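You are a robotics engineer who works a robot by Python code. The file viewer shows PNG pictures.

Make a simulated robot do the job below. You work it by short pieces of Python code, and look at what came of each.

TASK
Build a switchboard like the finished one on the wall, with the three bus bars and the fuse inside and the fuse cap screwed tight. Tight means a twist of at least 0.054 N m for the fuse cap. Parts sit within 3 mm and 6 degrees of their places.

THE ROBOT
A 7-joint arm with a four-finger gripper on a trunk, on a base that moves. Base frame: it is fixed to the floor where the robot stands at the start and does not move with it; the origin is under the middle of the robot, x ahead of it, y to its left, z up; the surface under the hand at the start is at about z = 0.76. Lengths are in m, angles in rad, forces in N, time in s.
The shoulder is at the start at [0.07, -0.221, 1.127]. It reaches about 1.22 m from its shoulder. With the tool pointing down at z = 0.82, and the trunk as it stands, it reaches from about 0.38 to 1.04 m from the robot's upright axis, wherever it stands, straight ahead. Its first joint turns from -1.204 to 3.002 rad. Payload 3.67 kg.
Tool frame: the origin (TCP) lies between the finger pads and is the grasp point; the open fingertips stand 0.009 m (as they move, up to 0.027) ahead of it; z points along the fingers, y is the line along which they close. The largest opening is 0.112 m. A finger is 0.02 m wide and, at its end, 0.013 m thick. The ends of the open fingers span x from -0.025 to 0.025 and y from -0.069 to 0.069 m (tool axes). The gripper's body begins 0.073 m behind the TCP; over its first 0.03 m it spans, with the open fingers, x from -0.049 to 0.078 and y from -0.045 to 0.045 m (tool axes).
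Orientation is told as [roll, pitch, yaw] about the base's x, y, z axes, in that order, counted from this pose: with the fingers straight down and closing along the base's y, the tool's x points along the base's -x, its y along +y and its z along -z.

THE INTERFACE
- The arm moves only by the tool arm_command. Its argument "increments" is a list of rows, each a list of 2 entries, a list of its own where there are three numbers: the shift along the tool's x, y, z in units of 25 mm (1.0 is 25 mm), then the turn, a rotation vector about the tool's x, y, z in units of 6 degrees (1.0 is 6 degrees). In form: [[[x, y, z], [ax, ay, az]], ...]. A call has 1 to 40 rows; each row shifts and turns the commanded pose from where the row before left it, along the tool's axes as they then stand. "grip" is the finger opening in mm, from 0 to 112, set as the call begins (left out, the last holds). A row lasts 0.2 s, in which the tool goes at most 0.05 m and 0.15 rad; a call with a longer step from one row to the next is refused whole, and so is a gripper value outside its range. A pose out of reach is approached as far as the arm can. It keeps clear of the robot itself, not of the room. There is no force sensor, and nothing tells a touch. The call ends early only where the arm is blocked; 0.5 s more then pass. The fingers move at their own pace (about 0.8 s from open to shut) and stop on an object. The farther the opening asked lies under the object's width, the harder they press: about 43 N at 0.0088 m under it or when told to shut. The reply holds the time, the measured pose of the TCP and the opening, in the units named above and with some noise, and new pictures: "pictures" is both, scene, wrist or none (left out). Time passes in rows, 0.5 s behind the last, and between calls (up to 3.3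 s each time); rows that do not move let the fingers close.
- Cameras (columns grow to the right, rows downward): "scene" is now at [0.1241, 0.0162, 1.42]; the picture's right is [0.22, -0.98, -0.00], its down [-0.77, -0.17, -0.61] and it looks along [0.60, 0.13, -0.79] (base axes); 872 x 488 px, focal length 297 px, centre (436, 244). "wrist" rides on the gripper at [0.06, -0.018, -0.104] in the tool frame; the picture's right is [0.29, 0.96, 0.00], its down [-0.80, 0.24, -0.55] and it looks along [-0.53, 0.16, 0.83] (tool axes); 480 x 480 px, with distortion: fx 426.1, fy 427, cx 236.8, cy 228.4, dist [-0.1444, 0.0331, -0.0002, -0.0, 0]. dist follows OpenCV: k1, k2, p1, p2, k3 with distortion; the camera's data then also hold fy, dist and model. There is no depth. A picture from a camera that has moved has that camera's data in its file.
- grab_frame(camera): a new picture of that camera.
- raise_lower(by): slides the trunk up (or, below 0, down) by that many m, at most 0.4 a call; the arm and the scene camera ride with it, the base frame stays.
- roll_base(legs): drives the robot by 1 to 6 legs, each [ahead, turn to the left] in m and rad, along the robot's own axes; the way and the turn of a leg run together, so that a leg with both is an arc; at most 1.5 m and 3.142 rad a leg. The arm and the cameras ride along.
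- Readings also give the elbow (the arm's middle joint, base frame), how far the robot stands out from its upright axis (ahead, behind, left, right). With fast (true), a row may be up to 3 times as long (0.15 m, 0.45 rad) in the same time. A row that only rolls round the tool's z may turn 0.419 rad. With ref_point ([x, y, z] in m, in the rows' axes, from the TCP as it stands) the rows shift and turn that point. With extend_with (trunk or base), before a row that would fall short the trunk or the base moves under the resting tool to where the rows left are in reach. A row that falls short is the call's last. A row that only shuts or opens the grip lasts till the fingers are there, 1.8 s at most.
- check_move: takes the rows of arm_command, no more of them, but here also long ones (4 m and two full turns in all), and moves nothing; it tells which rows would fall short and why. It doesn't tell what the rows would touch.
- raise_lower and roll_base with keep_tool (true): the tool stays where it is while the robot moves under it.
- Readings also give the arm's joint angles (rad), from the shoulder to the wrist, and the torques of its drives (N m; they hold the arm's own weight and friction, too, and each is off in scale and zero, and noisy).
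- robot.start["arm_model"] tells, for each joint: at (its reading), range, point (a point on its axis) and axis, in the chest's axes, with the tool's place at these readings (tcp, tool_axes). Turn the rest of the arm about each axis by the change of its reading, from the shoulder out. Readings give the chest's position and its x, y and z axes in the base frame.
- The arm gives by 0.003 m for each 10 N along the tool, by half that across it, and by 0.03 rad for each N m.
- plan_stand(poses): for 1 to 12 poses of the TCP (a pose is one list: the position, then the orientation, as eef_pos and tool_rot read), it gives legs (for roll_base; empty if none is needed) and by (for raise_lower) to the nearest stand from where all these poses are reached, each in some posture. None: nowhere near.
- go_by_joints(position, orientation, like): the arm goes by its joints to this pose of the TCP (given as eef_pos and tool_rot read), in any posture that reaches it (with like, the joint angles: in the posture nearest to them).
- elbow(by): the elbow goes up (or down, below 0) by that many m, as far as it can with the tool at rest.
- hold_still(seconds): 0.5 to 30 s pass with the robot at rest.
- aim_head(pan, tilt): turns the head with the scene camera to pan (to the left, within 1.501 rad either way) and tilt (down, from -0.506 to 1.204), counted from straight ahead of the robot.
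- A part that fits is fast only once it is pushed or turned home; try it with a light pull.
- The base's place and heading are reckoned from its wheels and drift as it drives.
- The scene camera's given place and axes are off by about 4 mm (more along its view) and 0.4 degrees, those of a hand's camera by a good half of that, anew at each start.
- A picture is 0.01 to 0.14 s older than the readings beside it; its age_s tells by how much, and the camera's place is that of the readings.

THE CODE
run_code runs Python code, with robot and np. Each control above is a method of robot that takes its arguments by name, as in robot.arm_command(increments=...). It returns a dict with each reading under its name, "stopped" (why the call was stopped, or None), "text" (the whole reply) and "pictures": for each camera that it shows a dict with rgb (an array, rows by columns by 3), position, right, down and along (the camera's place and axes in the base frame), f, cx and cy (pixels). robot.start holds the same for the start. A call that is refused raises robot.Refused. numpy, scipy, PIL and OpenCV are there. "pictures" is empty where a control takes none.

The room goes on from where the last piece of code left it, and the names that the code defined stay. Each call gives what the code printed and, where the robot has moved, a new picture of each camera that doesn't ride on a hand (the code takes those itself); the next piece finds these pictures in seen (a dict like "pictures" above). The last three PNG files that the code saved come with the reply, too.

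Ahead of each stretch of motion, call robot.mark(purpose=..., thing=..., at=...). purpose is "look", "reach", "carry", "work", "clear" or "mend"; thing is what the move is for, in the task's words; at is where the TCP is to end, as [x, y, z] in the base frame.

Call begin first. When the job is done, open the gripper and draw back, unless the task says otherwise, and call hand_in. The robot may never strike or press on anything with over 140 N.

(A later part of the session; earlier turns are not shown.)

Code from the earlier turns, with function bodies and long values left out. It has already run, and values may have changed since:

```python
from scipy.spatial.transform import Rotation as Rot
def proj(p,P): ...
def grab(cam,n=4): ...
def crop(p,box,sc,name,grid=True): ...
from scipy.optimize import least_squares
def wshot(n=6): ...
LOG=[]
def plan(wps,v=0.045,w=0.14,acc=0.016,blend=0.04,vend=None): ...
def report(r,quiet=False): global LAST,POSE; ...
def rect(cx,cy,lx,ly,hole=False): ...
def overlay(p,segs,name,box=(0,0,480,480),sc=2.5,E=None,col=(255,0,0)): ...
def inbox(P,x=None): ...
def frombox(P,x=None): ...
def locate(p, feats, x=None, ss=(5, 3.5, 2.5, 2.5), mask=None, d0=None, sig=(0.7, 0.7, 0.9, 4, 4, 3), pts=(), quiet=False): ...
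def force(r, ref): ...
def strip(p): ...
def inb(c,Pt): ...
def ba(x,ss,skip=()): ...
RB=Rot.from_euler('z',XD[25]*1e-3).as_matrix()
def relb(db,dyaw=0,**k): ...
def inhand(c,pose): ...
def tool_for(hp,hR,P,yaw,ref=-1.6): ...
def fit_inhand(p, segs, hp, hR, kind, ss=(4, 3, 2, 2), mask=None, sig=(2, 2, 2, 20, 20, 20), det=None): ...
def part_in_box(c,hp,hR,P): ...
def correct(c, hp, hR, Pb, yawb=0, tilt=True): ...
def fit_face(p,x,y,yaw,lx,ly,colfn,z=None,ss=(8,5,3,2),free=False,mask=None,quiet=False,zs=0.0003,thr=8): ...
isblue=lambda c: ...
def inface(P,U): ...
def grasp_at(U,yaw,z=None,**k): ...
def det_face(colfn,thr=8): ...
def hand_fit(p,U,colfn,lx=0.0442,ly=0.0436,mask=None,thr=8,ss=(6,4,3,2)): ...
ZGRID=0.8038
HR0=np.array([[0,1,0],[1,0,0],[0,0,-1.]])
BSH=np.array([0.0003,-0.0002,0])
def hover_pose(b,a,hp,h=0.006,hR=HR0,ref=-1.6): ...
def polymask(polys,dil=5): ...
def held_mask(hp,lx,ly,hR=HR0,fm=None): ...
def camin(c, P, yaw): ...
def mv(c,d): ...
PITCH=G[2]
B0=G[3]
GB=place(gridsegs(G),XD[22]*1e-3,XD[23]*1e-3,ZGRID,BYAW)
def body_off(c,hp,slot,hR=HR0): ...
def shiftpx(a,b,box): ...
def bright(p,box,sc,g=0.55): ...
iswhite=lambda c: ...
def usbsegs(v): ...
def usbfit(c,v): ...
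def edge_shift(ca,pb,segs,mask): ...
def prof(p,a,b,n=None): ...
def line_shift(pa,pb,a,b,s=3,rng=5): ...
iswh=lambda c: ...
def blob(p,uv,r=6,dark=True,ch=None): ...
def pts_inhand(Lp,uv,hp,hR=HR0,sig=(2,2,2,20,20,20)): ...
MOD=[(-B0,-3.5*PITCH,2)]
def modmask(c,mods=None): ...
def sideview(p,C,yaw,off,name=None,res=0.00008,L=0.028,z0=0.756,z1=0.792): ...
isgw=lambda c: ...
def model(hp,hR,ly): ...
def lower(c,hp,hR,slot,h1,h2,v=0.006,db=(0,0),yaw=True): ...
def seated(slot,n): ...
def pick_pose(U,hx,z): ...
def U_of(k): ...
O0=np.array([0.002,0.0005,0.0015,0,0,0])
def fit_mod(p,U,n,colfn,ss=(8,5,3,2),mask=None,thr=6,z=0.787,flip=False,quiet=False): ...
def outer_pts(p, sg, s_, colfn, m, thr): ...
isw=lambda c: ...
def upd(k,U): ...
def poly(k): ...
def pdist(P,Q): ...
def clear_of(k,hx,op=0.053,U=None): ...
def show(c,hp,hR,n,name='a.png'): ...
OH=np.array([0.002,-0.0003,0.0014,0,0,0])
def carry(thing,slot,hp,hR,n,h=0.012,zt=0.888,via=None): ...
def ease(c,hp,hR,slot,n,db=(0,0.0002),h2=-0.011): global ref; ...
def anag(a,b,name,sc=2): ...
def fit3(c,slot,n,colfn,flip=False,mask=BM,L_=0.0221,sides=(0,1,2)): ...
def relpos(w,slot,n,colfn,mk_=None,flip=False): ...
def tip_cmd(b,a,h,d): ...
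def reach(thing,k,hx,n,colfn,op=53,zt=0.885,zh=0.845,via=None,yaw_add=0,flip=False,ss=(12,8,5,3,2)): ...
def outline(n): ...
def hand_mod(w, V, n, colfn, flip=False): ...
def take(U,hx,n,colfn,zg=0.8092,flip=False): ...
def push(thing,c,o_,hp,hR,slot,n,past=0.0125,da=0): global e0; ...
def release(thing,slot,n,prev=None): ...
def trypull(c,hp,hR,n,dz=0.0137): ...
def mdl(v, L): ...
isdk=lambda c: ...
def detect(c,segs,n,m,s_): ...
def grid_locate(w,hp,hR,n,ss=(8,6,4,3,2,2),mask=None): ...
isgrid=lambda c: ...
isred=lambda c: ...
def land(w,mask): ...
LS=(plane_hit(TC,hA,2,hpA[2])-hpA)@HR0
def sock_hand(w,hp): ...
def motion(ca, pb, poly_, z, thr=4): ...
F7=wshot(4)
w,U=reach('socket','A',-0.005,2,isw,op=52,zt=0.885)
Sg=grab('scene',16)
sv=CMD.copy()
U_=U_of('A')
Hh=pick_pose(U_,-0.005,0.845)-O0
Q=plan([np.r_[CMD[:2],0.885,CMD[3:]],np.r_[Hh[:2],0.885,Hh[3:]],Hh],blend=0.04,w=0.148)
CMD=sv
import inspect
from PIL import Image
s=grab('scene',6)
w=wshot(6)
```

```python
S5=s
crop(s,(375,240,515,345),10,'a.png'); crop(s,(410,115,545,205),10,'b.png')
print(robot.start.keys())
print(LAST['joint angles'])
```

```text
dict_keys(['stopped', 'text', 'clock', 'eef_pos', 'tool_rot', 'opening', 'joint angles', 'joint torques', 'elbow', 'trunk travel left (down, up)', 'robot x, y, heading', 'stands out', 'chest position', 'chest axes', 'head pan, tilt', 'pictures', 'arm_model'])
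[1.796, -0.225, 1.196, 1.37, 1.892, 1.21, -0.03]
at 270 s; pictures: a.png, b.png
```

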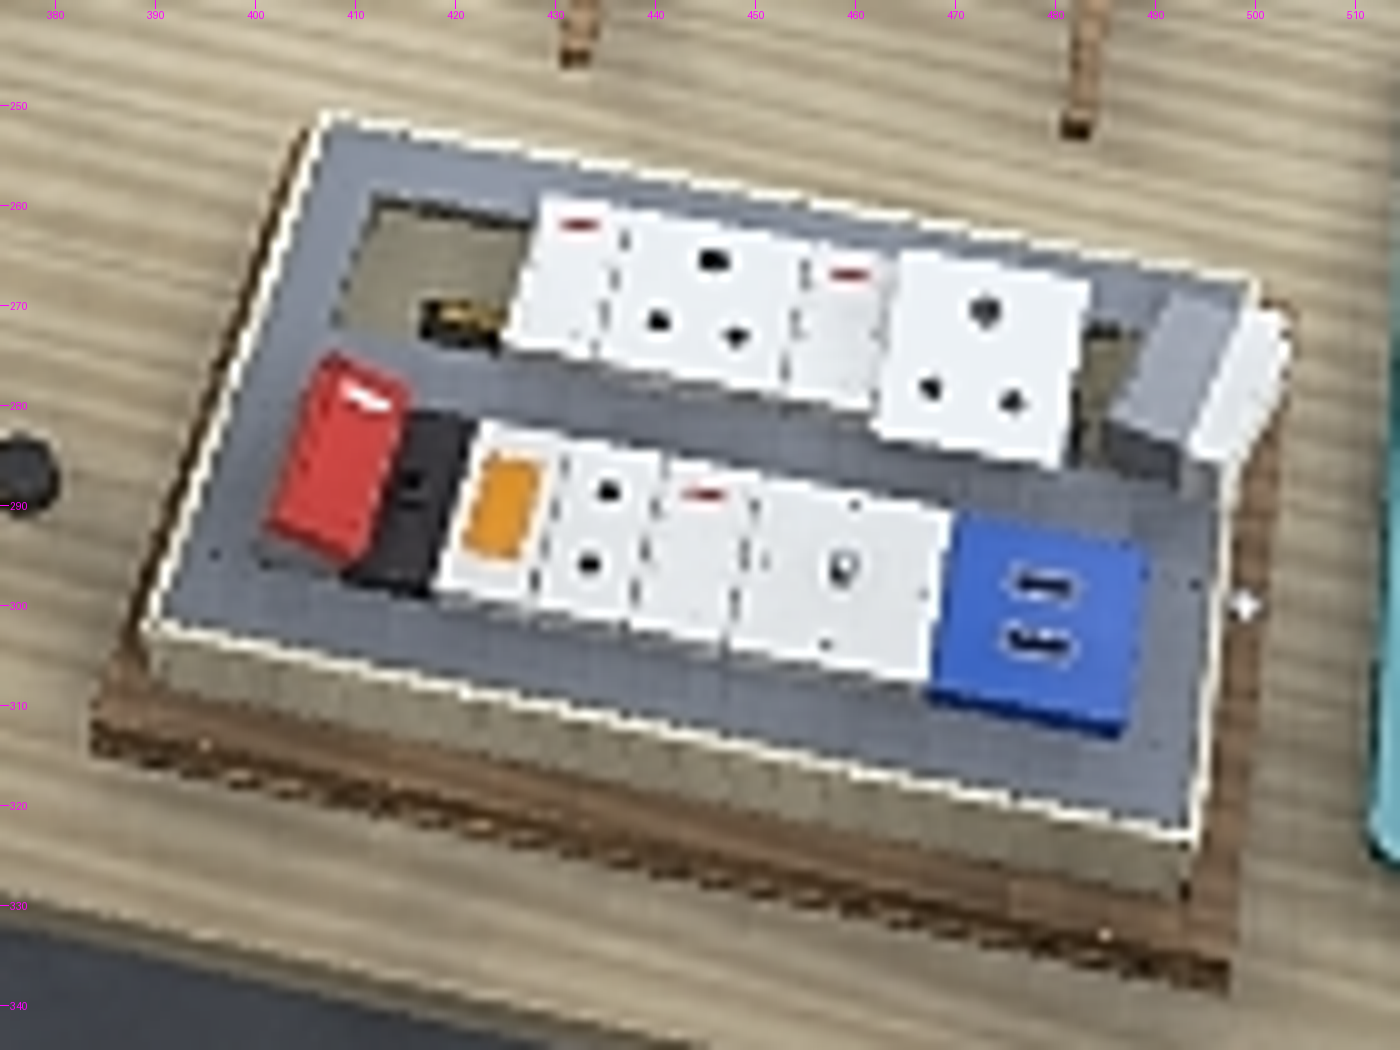

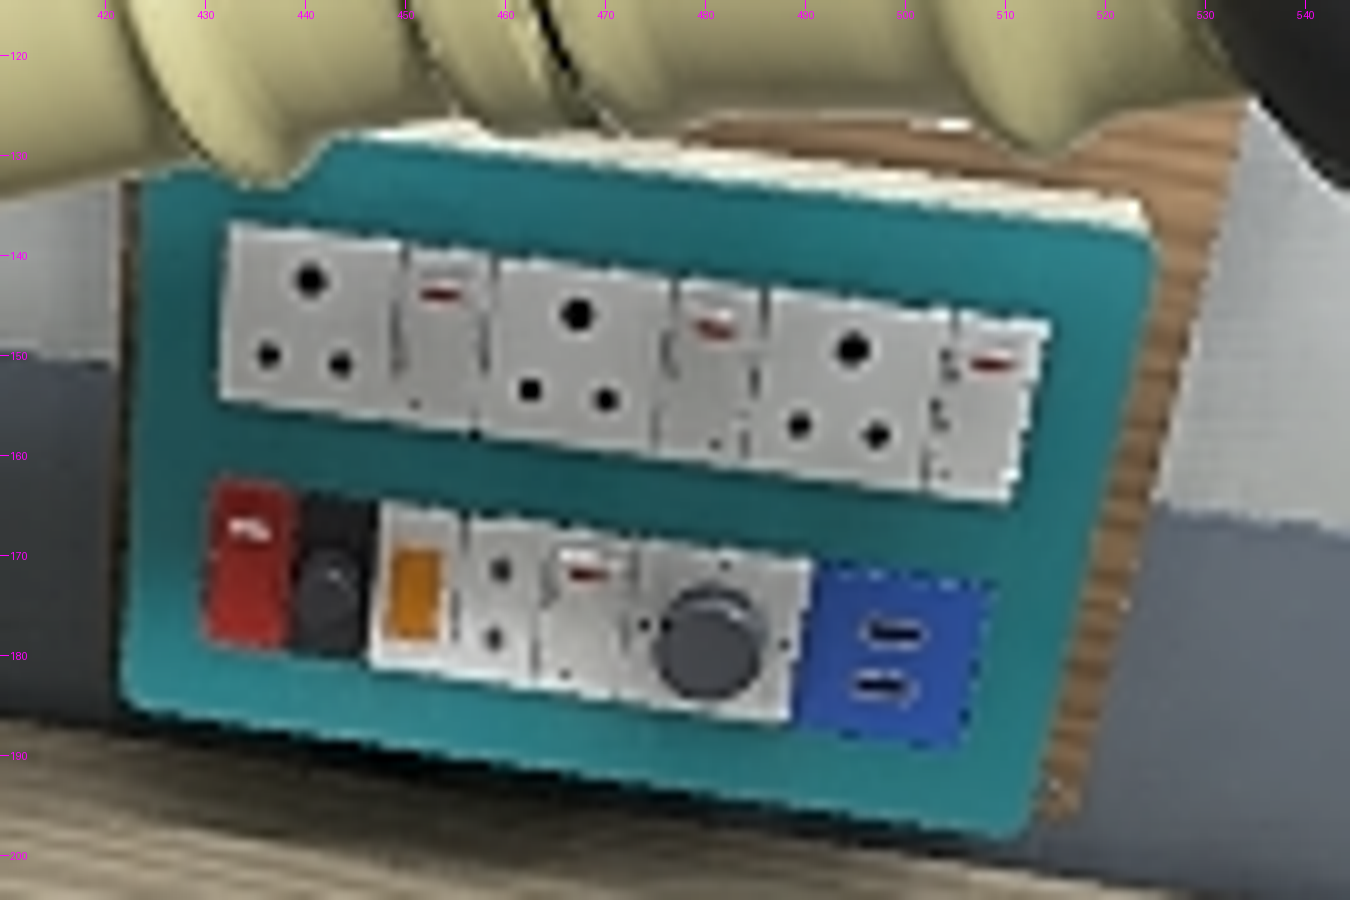

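```python
sg=np.concatenate([seated((b,a),n) for b,a,n in MOD])
overlay(s,sg,'a.png',box=(385,245,510,330),sc=11)
Image.fromarray(bright(s,(445,250,510,300),20,g=2.5)).save('b.png')
```

```text
at 270 s; pictures: a.png, b.png
```

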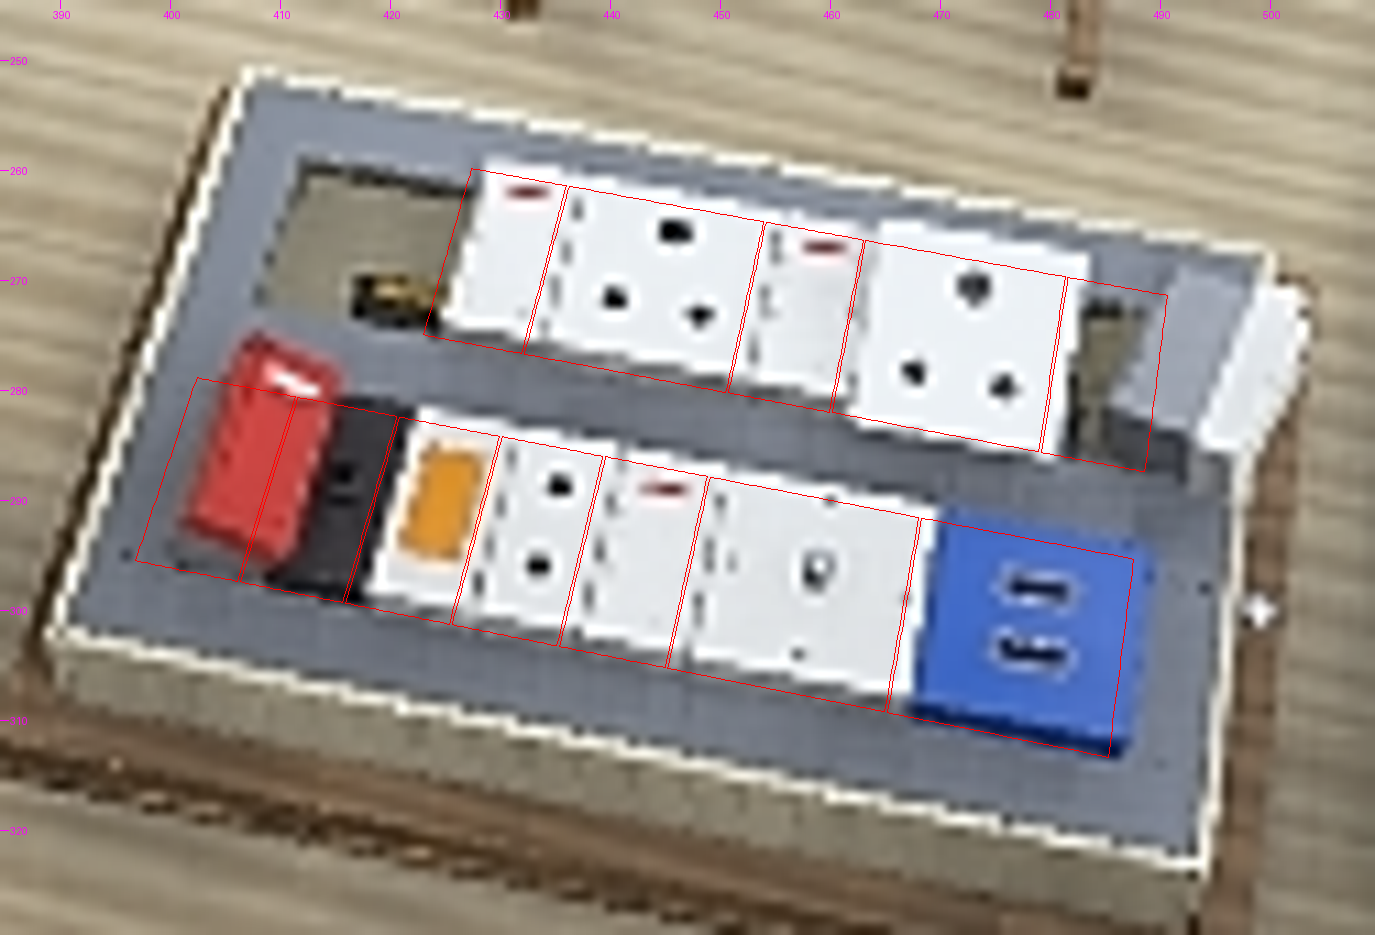

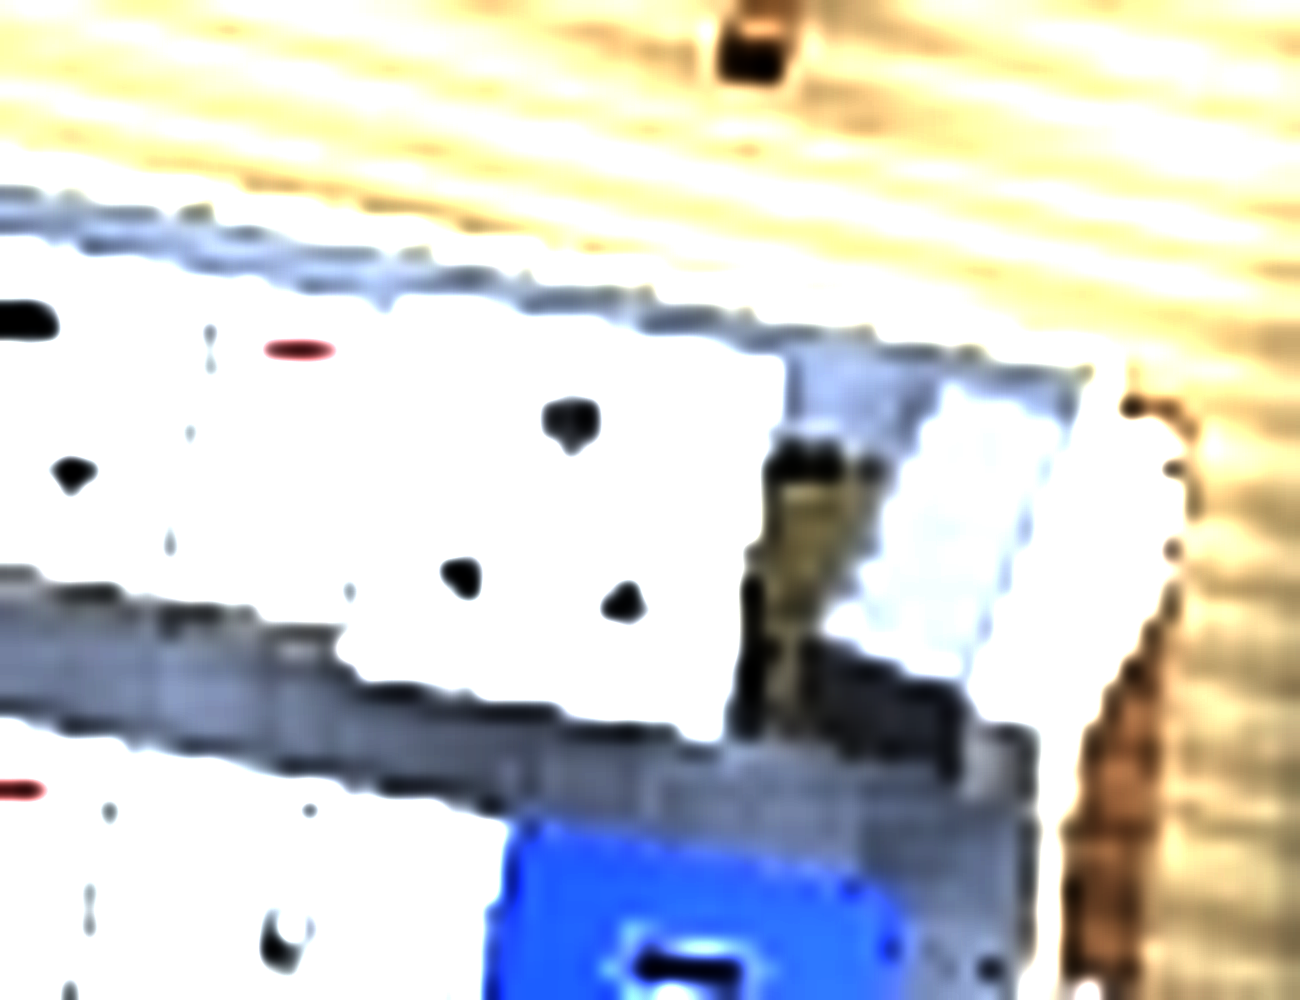

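```python
robot.mark(purpose='reach',thing='socket',at=[float(x) for x in pick_pose(U,-0.0055,0.8097)[:3]])
w,hp,hR=take(U,-0.0055,2,isw,zg=0.8097)
hp2,hR2=sock_hand(w,hp); print(hp2*1e3)
```

```text
mod [ 756.7  754.9 -105.8] [45 43 46] [-0.02, 0.09, 0.02]
open 0.0445 pose [ 0.7573  0.7583  0.8096 -0.0017  0.0016 -1.6783] hp [-3.55 -0.21 21.74] [-0.12  0.03  0.17] rot [-1.6 -1.7  1.7]
d [-0.41  0.07  0.84  0.96  0.11 -3.84] res [-0.01 -0.19  0.13  0.16 -0.12  0.03]
[-3.9627 -0.1447 22.5766]
at 273 s; pictures: scene, b.png
```

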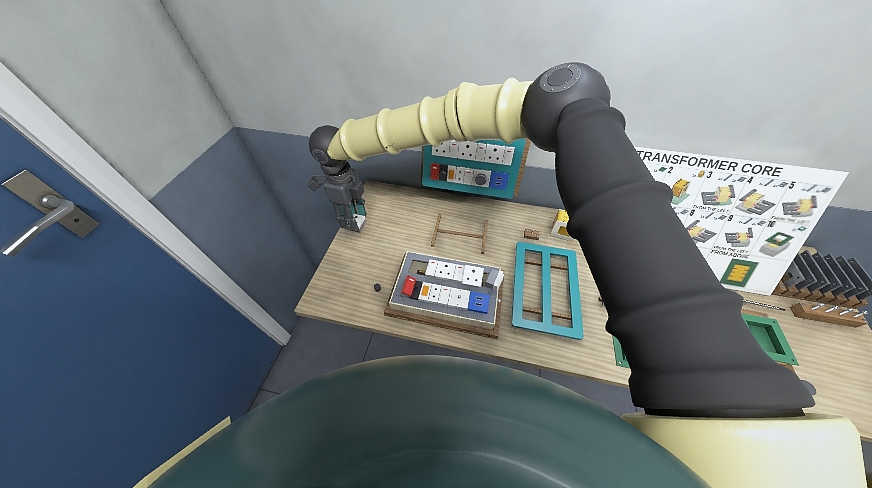

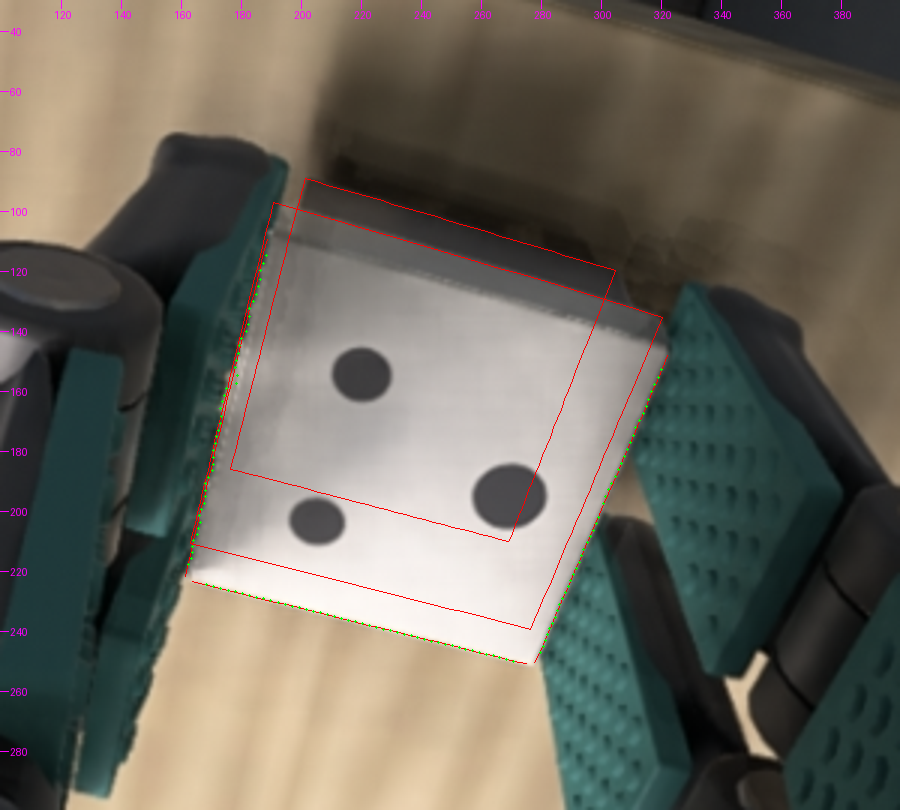

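```python
hp=0.5*(hp+hp2); hR=HR0; slot=(B0,3.5*PITCH)
MOD_all=list(MOD)
MOD[:]=[m for m in MOD if not (m[0]>0 and m[1]<-0.08)]
c=carry('socket',slot,hp,hR,2,h=0.014)
CA=c
Image.fromarray(bright(c,(0,0,480,480),2,g=0.8)).save('b.png')
```

```text
err [ 0.9  0.6  1.1  1.9  0.7 -3.6] open 0.0445
wobble [ 0.3 -1.6  0.3  0.5  0.3 -6.6] 80 78 tcp [0.616  0.5428 0.867 ] [ 0.0016  0.0012 -1.6433]
body off mm [-0.48 -0.76 13.99] rot mrad [  1.2  -1.6 -10.3]
at 275 s; pictures: scene, a.png, b.png
```

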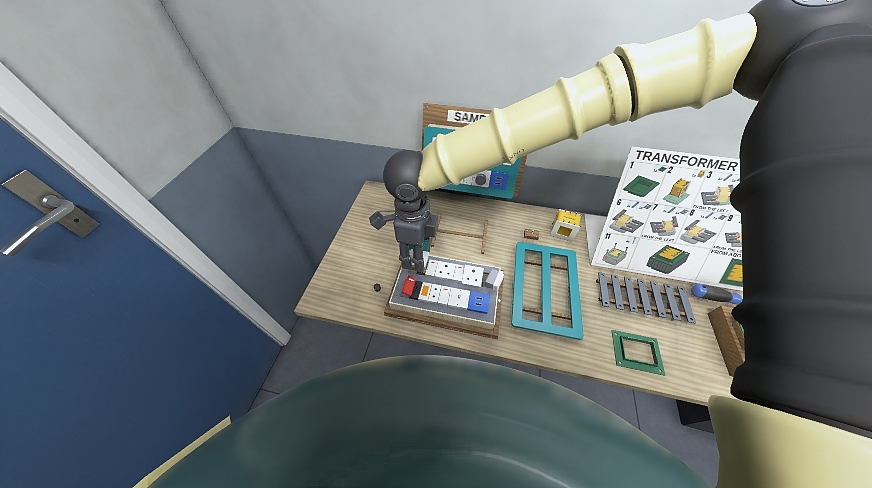

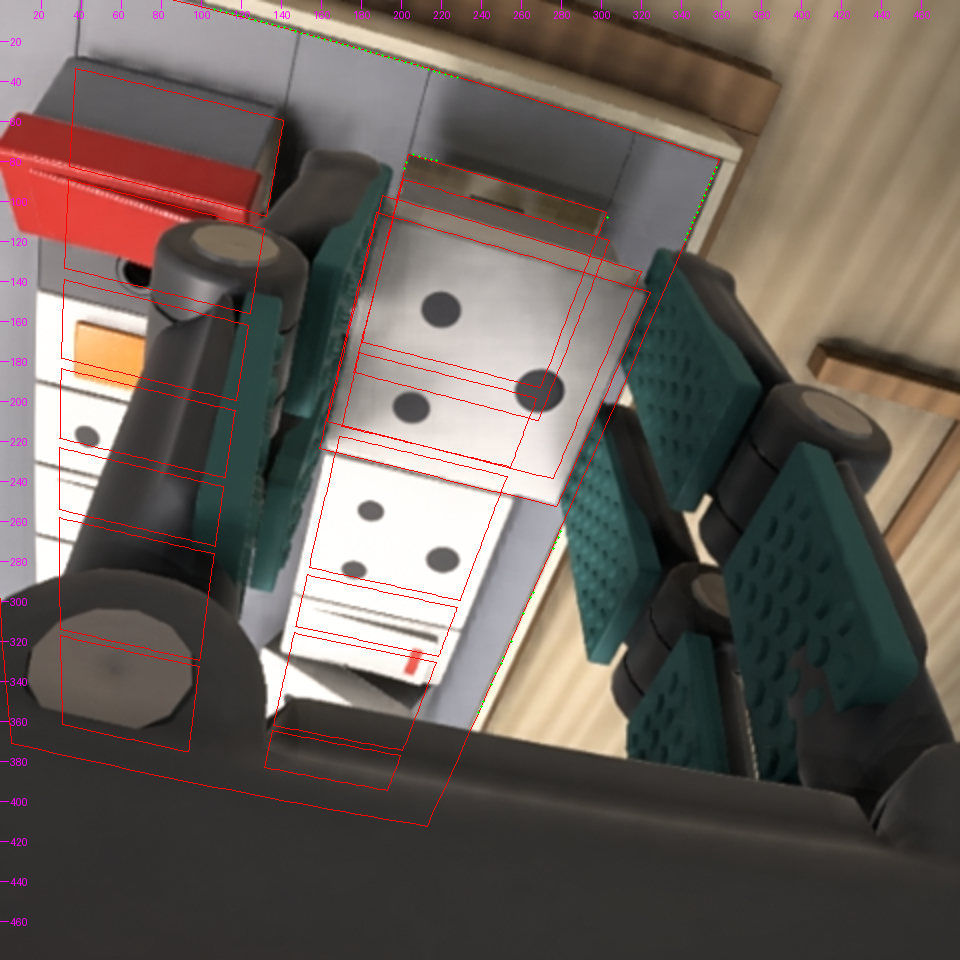

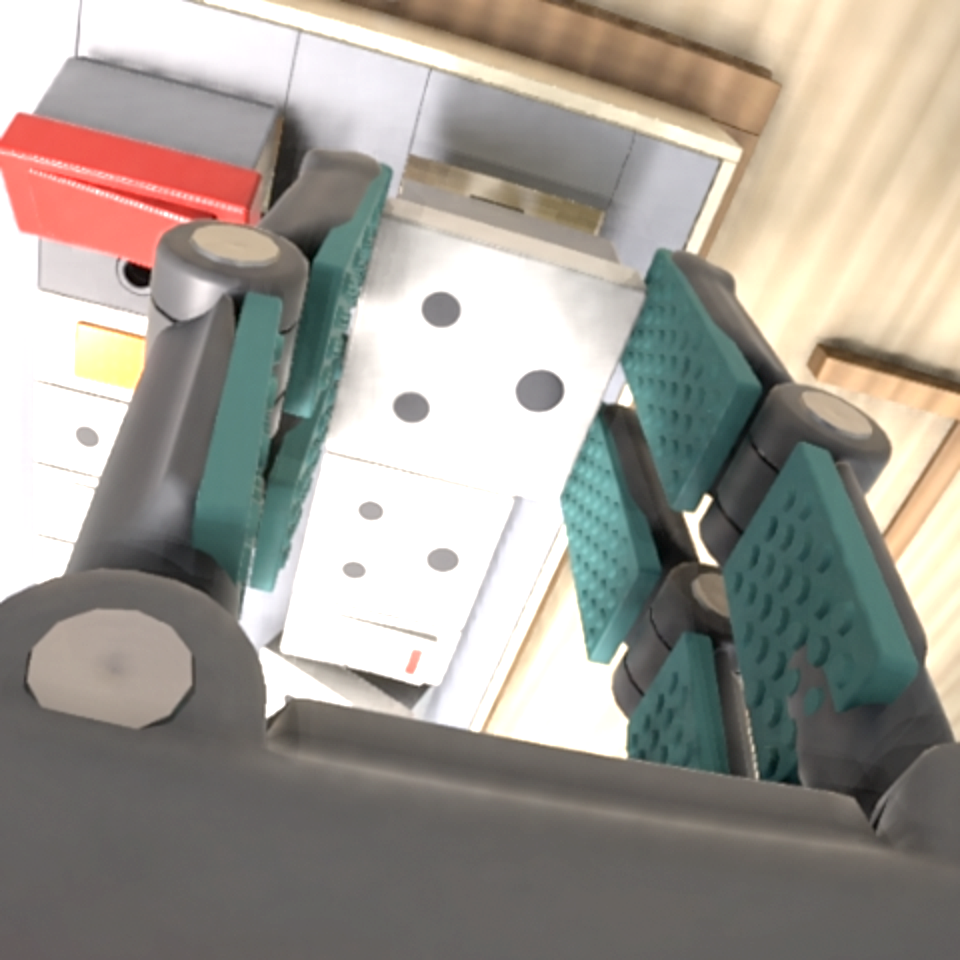

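```python
print(type(LOG),len(LOG)); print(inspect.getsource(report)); 
for L in LOG[-42:]:
    try:
        if isinstance(L,dict):
            p=np.array(L['eef_pos']); b=RB.T@(p-frombox([0,0,0]))
            print(round(L['clock'],1),(b*1e3).round(1),np.round(L['tool_rot'],3),L['opening'])
        else: print(L)
    except Exception as e: print(e); break
```

```text
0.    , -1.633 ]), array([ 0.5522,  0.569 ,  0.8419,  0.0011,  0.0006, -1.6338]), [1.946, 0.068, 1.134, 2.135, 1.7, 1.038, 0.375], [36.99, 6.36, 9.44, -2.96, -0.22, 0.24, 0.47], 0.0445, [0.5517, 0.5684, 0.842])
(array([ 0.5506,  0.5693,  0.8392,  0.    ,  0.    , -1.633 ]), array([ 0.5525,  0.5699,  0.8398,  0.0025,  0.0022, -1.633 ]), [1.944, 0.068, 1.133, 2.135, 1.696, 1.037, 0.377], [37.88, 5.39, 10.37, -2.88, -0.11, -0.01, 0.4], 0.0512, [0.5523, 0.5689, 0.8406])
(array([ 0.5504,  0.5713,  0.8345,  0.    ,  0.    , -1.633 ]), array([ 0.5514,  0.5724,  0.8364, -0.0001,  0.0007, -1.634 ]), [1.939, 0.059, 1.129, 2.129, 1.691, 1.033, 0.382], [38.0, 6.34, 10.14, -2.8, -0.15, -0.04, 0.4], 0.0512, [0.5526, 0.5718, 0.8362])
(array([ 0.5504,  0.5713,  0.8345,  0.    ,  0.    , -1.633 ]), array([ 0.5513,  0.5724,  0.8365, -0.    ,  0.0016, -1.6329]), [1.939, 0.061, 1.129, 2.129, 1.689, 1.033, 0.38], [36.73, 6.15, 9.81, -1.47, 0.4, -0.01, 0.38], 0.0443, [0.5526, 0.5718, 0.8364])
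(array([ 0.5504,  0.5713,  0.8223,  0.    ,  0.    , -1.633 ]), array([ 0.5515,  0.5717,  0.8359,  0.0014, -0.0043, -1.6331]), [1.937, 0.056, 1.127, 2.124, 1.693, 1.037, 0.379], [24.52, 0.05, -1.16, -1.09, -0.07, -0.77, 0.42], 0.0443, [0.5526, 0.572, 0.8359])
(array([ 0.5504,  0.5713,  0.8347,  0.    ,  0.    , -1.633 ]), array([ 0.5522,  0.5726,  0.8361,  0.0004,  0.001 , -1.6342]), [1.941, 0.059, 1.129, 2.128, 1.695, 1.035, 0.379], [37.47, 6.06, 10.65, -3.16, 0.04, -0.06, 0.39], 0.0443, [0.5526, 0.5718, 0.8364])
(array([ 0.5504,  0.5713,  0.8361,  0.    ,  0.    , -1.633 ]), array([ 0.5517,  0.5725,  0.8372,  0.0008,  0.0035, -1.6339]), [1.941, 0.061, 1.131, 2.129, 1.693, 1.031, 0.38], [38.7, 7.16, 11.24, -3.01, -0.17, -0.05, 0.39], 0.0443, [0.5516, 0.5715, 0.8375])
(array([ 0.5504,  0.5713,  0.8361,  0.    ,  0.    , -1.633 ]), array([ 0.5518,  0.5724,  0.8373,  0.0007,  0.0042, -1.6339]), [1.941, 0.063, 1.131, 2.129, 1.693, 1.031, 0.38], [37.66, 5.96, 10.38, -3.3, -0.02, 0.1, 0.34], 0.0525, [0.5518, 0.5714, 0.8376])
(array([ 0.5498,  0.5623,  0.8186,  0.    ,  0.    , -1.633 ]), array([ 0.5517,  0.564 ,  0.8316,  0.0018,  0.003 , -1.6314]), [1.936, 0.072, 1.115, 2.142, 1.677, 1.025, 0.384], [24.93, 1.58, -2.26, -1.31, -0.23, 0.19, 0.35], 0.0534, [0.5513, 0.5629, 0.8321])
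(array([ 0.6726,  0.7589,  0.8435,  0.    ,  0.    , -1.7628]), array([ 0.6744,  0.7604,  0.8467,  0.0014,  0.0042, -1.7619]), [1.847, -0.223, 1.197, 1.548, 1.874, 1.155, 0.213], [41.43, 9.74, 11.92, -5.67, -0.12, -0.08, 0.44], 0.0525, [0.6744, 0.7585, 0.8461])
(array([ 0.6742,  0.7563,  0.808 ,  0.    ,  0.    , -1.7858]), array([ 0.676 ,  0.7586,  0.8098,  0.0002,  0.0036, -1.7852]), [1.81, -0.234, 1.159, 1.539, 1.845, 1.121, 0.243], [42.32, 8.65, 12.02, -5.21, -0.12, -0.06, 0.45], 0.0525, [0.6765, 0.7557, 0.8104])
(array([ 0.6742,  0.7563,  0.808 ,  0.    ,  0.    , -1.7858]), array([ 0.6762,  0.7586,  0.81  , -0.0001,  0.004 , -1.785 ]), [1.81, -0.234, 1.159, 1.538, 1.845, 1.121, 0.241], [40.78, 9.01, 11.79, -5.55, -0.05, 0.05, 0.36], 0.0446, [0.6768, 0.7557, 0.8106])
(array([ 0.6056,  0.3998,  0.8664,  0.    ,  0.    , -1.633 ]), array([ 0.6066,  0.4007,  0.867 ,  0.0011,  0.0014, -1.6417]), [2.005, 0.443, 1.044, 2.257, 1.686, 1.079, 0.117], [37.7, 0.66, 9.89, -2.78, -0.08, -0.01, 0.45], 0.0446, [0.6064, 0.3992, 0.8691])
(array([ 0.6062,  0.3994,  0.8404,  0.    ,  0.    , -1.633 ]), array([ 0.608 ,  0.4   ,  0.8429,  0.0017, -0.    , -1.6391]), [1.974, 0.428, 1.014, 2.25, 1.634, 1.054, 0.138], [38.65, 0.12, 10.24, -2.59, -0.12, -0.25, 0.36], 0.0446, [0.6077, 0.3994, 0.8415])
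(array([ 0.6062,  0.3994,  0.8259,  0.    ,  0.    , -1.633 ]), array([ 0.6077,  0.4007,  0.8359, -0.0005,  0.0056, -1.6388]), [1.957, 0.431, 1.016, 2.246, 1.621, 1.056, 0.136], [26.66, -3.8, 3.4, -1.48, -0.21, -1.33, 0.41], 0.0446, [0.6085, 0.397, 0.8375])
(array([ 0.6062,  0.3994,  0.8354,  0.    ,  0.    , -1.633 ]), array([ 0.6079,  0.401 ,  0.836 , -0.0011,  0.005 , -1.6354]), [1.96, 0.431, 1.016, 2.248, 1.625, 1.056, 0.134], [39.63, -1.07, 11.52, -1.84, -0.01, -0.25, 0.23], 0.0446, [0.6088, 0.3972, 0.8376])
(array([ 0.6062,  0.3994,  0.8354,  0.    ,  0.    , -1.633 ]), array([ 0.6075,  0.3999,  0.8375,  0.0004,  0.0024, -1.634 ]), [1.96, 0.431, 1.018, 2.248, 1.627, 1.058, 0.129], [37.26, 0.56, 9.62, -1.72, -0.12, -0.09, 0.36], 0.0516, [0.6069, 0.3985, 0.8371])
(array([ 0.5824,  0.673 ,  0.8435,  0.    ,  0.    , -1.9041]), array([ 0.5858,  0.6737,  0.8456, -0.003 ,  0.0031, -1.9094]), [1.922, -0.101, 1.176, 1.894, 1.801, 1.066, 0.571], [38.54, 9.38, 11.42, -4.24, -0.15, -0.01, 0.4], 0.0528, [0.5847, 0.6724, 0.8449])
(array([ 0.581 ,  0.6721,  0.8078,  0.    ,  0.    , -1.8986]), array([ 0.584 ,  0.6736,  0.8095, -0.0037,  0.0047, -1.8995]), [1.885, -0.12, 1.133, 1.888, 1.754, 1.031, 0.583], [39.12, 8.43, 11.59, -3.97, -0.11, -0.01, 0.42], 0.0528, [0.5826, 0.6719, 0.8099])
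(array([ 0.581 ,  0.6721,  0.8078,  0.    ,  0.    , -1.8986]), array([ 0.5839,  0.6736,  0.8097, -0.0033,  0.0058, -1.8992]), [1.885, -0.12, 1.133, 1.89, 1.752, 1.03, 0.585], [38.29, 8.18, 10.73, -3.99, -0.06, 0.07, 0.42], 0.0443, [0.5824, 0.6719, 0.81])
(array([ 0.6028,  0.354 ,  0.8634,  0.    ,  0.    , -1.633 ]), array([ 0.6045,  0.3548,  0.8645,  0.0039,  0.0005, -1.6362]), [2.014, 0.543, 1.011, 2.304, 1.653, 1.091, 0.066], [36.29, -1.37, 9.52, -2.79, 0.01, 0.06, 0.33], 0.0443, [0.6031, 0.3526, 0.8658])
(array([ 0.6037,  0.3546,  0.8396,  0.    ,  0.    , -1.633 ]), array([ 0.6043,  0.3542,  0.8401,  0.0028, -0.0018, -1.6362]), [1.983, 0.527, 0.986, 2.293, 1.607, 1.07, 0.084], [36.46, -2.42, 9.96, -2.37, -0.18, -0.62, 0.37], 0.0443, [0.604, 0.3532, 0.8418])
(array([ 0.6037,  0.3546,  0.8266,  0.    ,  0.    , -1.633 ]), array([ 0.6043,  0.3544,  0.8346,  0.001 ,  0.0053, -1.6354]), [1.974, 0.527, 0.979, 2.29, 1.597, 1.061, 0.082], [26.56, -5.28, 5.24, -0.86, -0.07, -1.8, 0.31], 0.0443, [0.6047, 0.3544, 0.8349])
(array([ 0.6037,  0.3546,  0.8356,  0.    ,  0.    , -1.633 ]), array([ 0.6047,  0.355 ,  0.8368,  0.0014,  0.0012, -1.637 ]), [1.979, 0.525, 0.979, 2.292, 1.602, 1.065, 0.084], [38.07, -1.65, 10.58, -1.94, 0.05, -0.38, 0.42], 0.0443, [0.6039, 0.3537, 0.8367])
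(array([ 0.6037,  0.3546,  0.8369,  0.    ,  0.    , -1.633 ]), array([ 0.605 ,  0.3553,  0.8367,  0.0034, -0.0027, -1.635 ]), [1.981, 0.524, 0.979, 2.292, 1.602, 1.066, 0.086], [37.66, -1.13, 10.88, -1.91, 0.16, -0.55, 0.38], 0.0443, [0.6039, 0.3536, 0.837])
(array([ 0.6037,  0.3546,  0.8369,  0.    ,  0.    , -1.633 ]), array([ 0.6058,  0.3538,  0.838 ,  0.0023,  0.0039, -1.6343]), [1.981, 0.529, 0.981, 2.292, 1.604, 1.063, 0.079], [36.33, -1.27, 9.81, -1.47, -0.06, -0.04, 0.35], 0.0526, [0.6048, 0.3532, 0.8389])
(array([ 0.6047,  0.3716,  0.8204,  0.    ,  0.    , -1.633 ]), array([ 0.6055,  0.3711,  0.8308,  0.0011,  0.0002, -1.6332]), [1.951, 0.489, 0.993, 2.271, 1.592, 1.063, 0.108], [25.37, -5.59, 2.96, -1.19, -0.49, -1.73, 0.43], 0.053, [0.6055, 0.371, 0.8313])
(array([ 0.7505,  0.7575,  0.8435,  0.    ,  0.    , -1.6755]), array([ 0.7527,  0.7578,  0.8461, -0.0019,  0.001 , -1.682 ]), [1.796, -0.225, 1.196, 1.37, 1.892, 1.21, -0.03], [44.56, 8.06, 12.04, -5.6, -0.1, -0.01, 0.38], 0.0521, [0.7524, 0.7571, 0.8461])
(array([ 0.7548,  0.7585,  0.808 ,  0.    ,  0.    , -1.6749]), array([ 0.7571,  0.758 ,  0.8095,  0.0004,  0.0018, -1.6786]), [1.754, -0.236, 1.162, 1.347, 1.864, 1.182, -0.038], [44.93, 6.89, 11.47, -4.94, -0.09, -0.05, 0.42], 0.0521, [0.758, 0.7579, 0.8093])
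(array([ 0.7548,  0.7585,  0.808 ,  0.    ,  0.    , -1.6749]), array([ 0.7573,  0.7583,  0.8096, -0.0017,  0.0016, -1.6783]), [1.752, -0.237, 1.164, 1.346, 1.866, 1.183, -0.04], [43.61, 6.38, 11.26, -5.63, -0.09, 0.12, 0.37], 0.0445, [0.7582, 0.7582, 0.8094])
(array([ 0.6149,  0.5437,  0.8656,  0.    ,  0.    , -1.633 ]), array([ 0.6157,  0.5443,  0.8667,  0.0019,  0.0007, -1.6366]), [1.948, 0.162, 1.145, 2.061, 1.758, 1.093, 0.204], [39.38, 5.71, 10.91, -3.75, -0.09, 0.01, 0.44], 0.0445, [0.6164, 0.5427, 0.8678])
at 275 s; pictures: none, as the robot has not moved
```

```python
crop(CA,(0,10,160,150),8,'a.png'); 
p=dict(CA); p['rgb']=(np.clip(CA['rgb']/255.,0,1)**1.3*255).astype(np.uint8); crop(p,(115,290,245,375),10,'b.png')
print(RB, HR0, BSH, OH, O0)
```

```text
[[ 0.9981  0.0622  0.    ]
 [-0.0622  0.9981 -0.    ]
 [-0.      0.      1.    ]] [[ 0.  1.  0.]
 [ 1.  0.  0.]
 [ 0.  0. -1.]] [ 0.0003 -0.0002  0.    ] [ 0.002  -0.0003  0.0014  0.      0.      0.    ] [0.002  0.0005 0.0015 0.     0.     0.    ]
at 275 s; pictures: a.png, b.png
```

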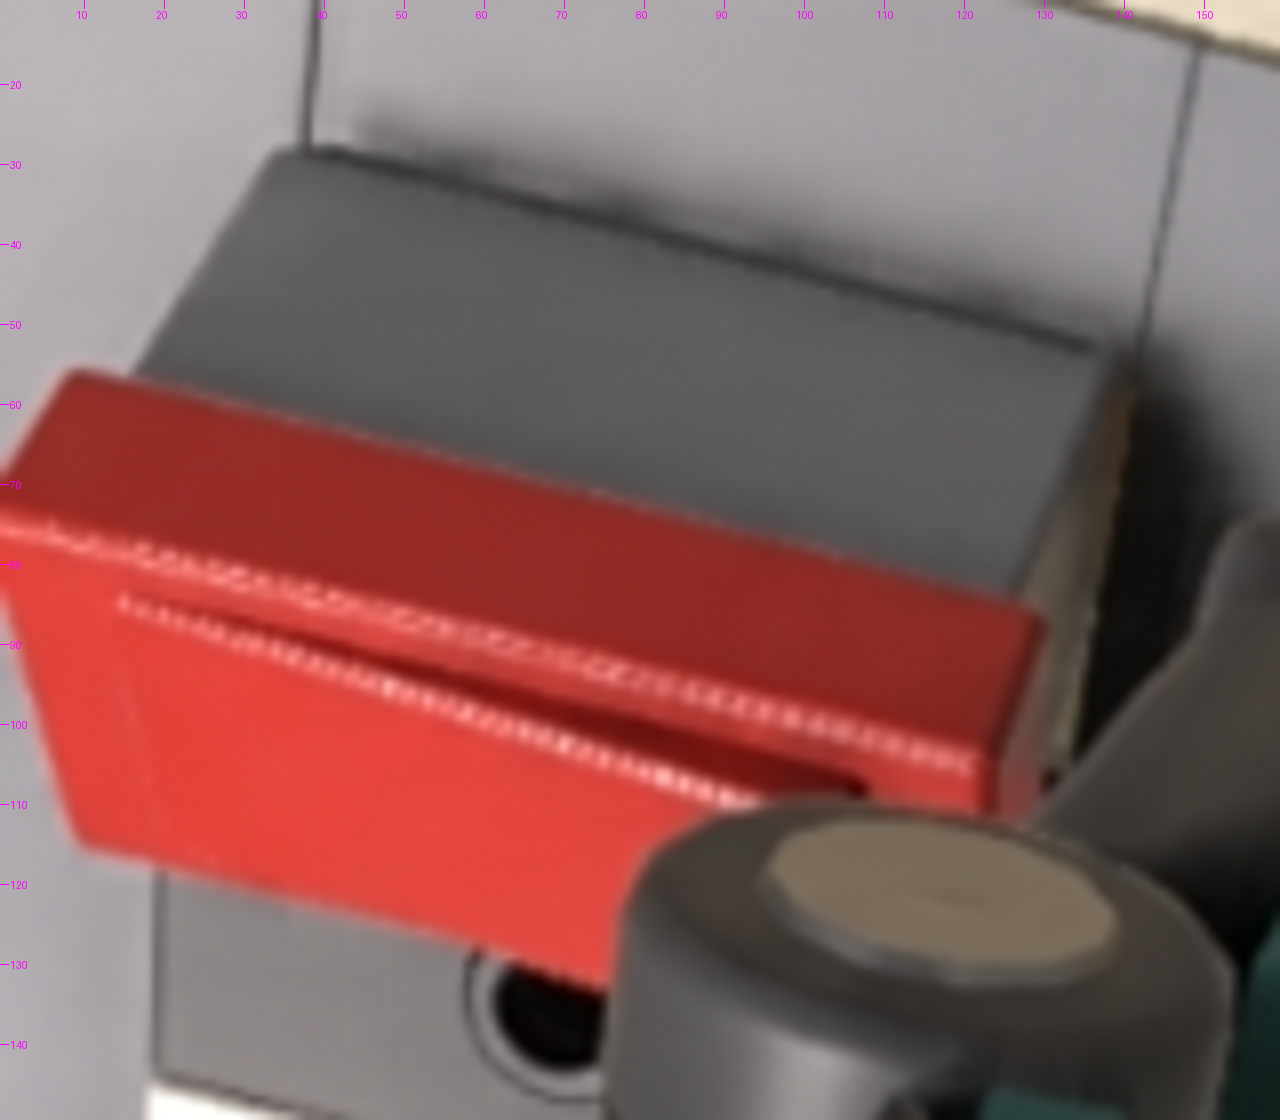

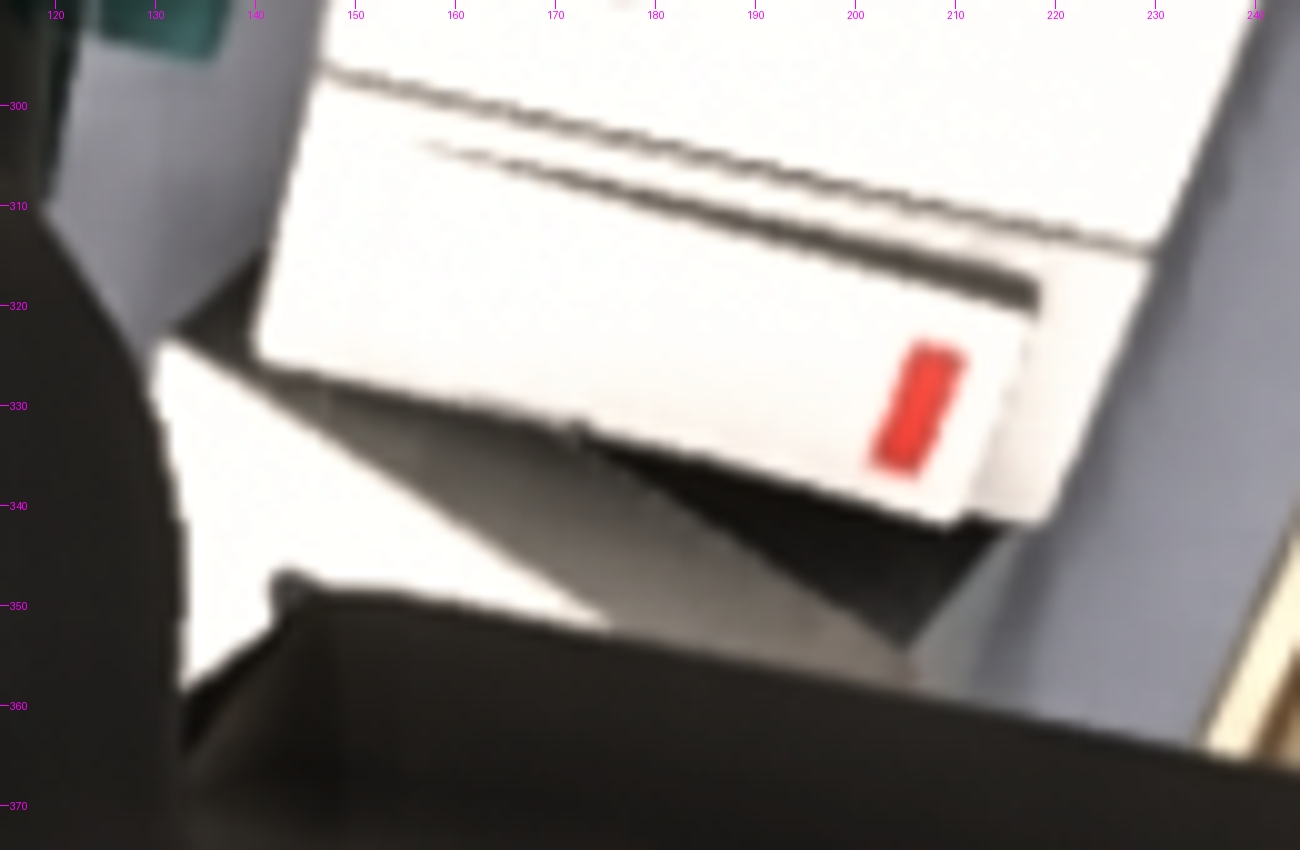

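```python
def modsegs(n):
    ly=n*PITCH-0.0003
    def boxs(lx,ly,z0,z1):
        a=rect(0,0,lx,ly)+[0,0,z0]; b=rect(0,0,lx,ly)+[0,0,z1]
        return np.concatenate([a,b,np.stack([a[:,0],b[:,0]],1)])
    return np.concatenate([boxs(0.045,ly,0,-0.009),boxs(0.040,ly-0.0034,-0.009,-0.027)])
def posed(L,x):  # x: b,a,h (mm over the grid top), rotvec (rad) in box axes
    return frombox(np.array(L)@Rot.from_rotvec(x[3:]).as_matrix().T+np.array(x[:3])*1e-3+[0,0,ZGRID])
def fitpose(obs,x0,extra=None):
    def f(x):
        r=[((proj(c_,posed(np.array(L)*1e-3,x))-uv)/sg_).ravel() for c_,L,uv,sg_ in obs]
        if extra: r.append(extra(x))
        return np.concatenate(r)
    o=least_squares(f,x0); J=o.jac; print('pose',o.x[:3].round(1),np.degrees(o.x[3:]).round(1),'sd',(np.sqrt(np.diag(np.linalg.pinv(J.T@J)))*[1,1,1,57,57,57]).round(1),'res',o.fun.round(1)); return o.x
Lr=[(-22.5,11.1,-9),(22.5,11.1,-9),(22.5,11.1,0),(-22.5,-11.1,0),(-20,9.4,-27),(20,9.4,-27)]
ur=np.array([(8.0,55),(130.5,86.5),(124,106),(9,116),(34,27),(138,53.5)])
XR=fitpose([(CA,Lr,ur,0.7)],[-33,80,22,0.4,0,0])
overlay(CA,posed(modsegs(1),XR),'a.png',box=(0,10,160,150),sc=6,col=(0,255,0))
print((inbox(posed(modsegs(1)[:,0],XR))-[0,0,ZGRID]).round(4)[[0,1,2,3,4,5,6,7,16,17,18,19]]*1e3)
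# the scene camera, trimmed on the seated parts
sc0=dict(S5); sc0['cx']=S5['cx']+1.35; sc0['cy']=S5['cy']-1.1
LSm=LS*1e3; print(LSm)
overlay(sc0,np.concatenate([seated((b,a),n) for b,a,n in MOD]+[posed(modsegs(1),XR),GB]),'b.png',box=(385,245,510,330),sc=11,col=(0,200,0))
```

```text
pose [-33.7  80.9  22.1] [30.5 -0.3 -0.1] sd [0.3 0.3 1.  0.7 0.6 0.5] res [-1.8  0.5  1.   0.2 -0.  -0.5  0.6 -1.4  0.5  0.7 -0.2  0.5]
[[-56.2  71.4  16.3]
 [-11.2  71.3  16.6]
 [-11.2  90.4  27.8]
 [-56.2  90.5  27.6]
 [-56.1  76.    8.6]
 [-11.1  75.9   8.8]
 [-11.2  95.   20.1]
 [-56.2  95.1  19.8]
 [-53.5  86.6  -6.1]
 [-13.5  86.5  -5.9]
 [-13.6 102.7   3.7]
 [-53.6 102.8   3.5]]
[[-8.8108  9.6678  0.    ]
 [-8.7625 -9.5459  0.    ]
 [11.4203  0.0742  0.    ]]
at 275 s; pictures: a.png, b.png
```

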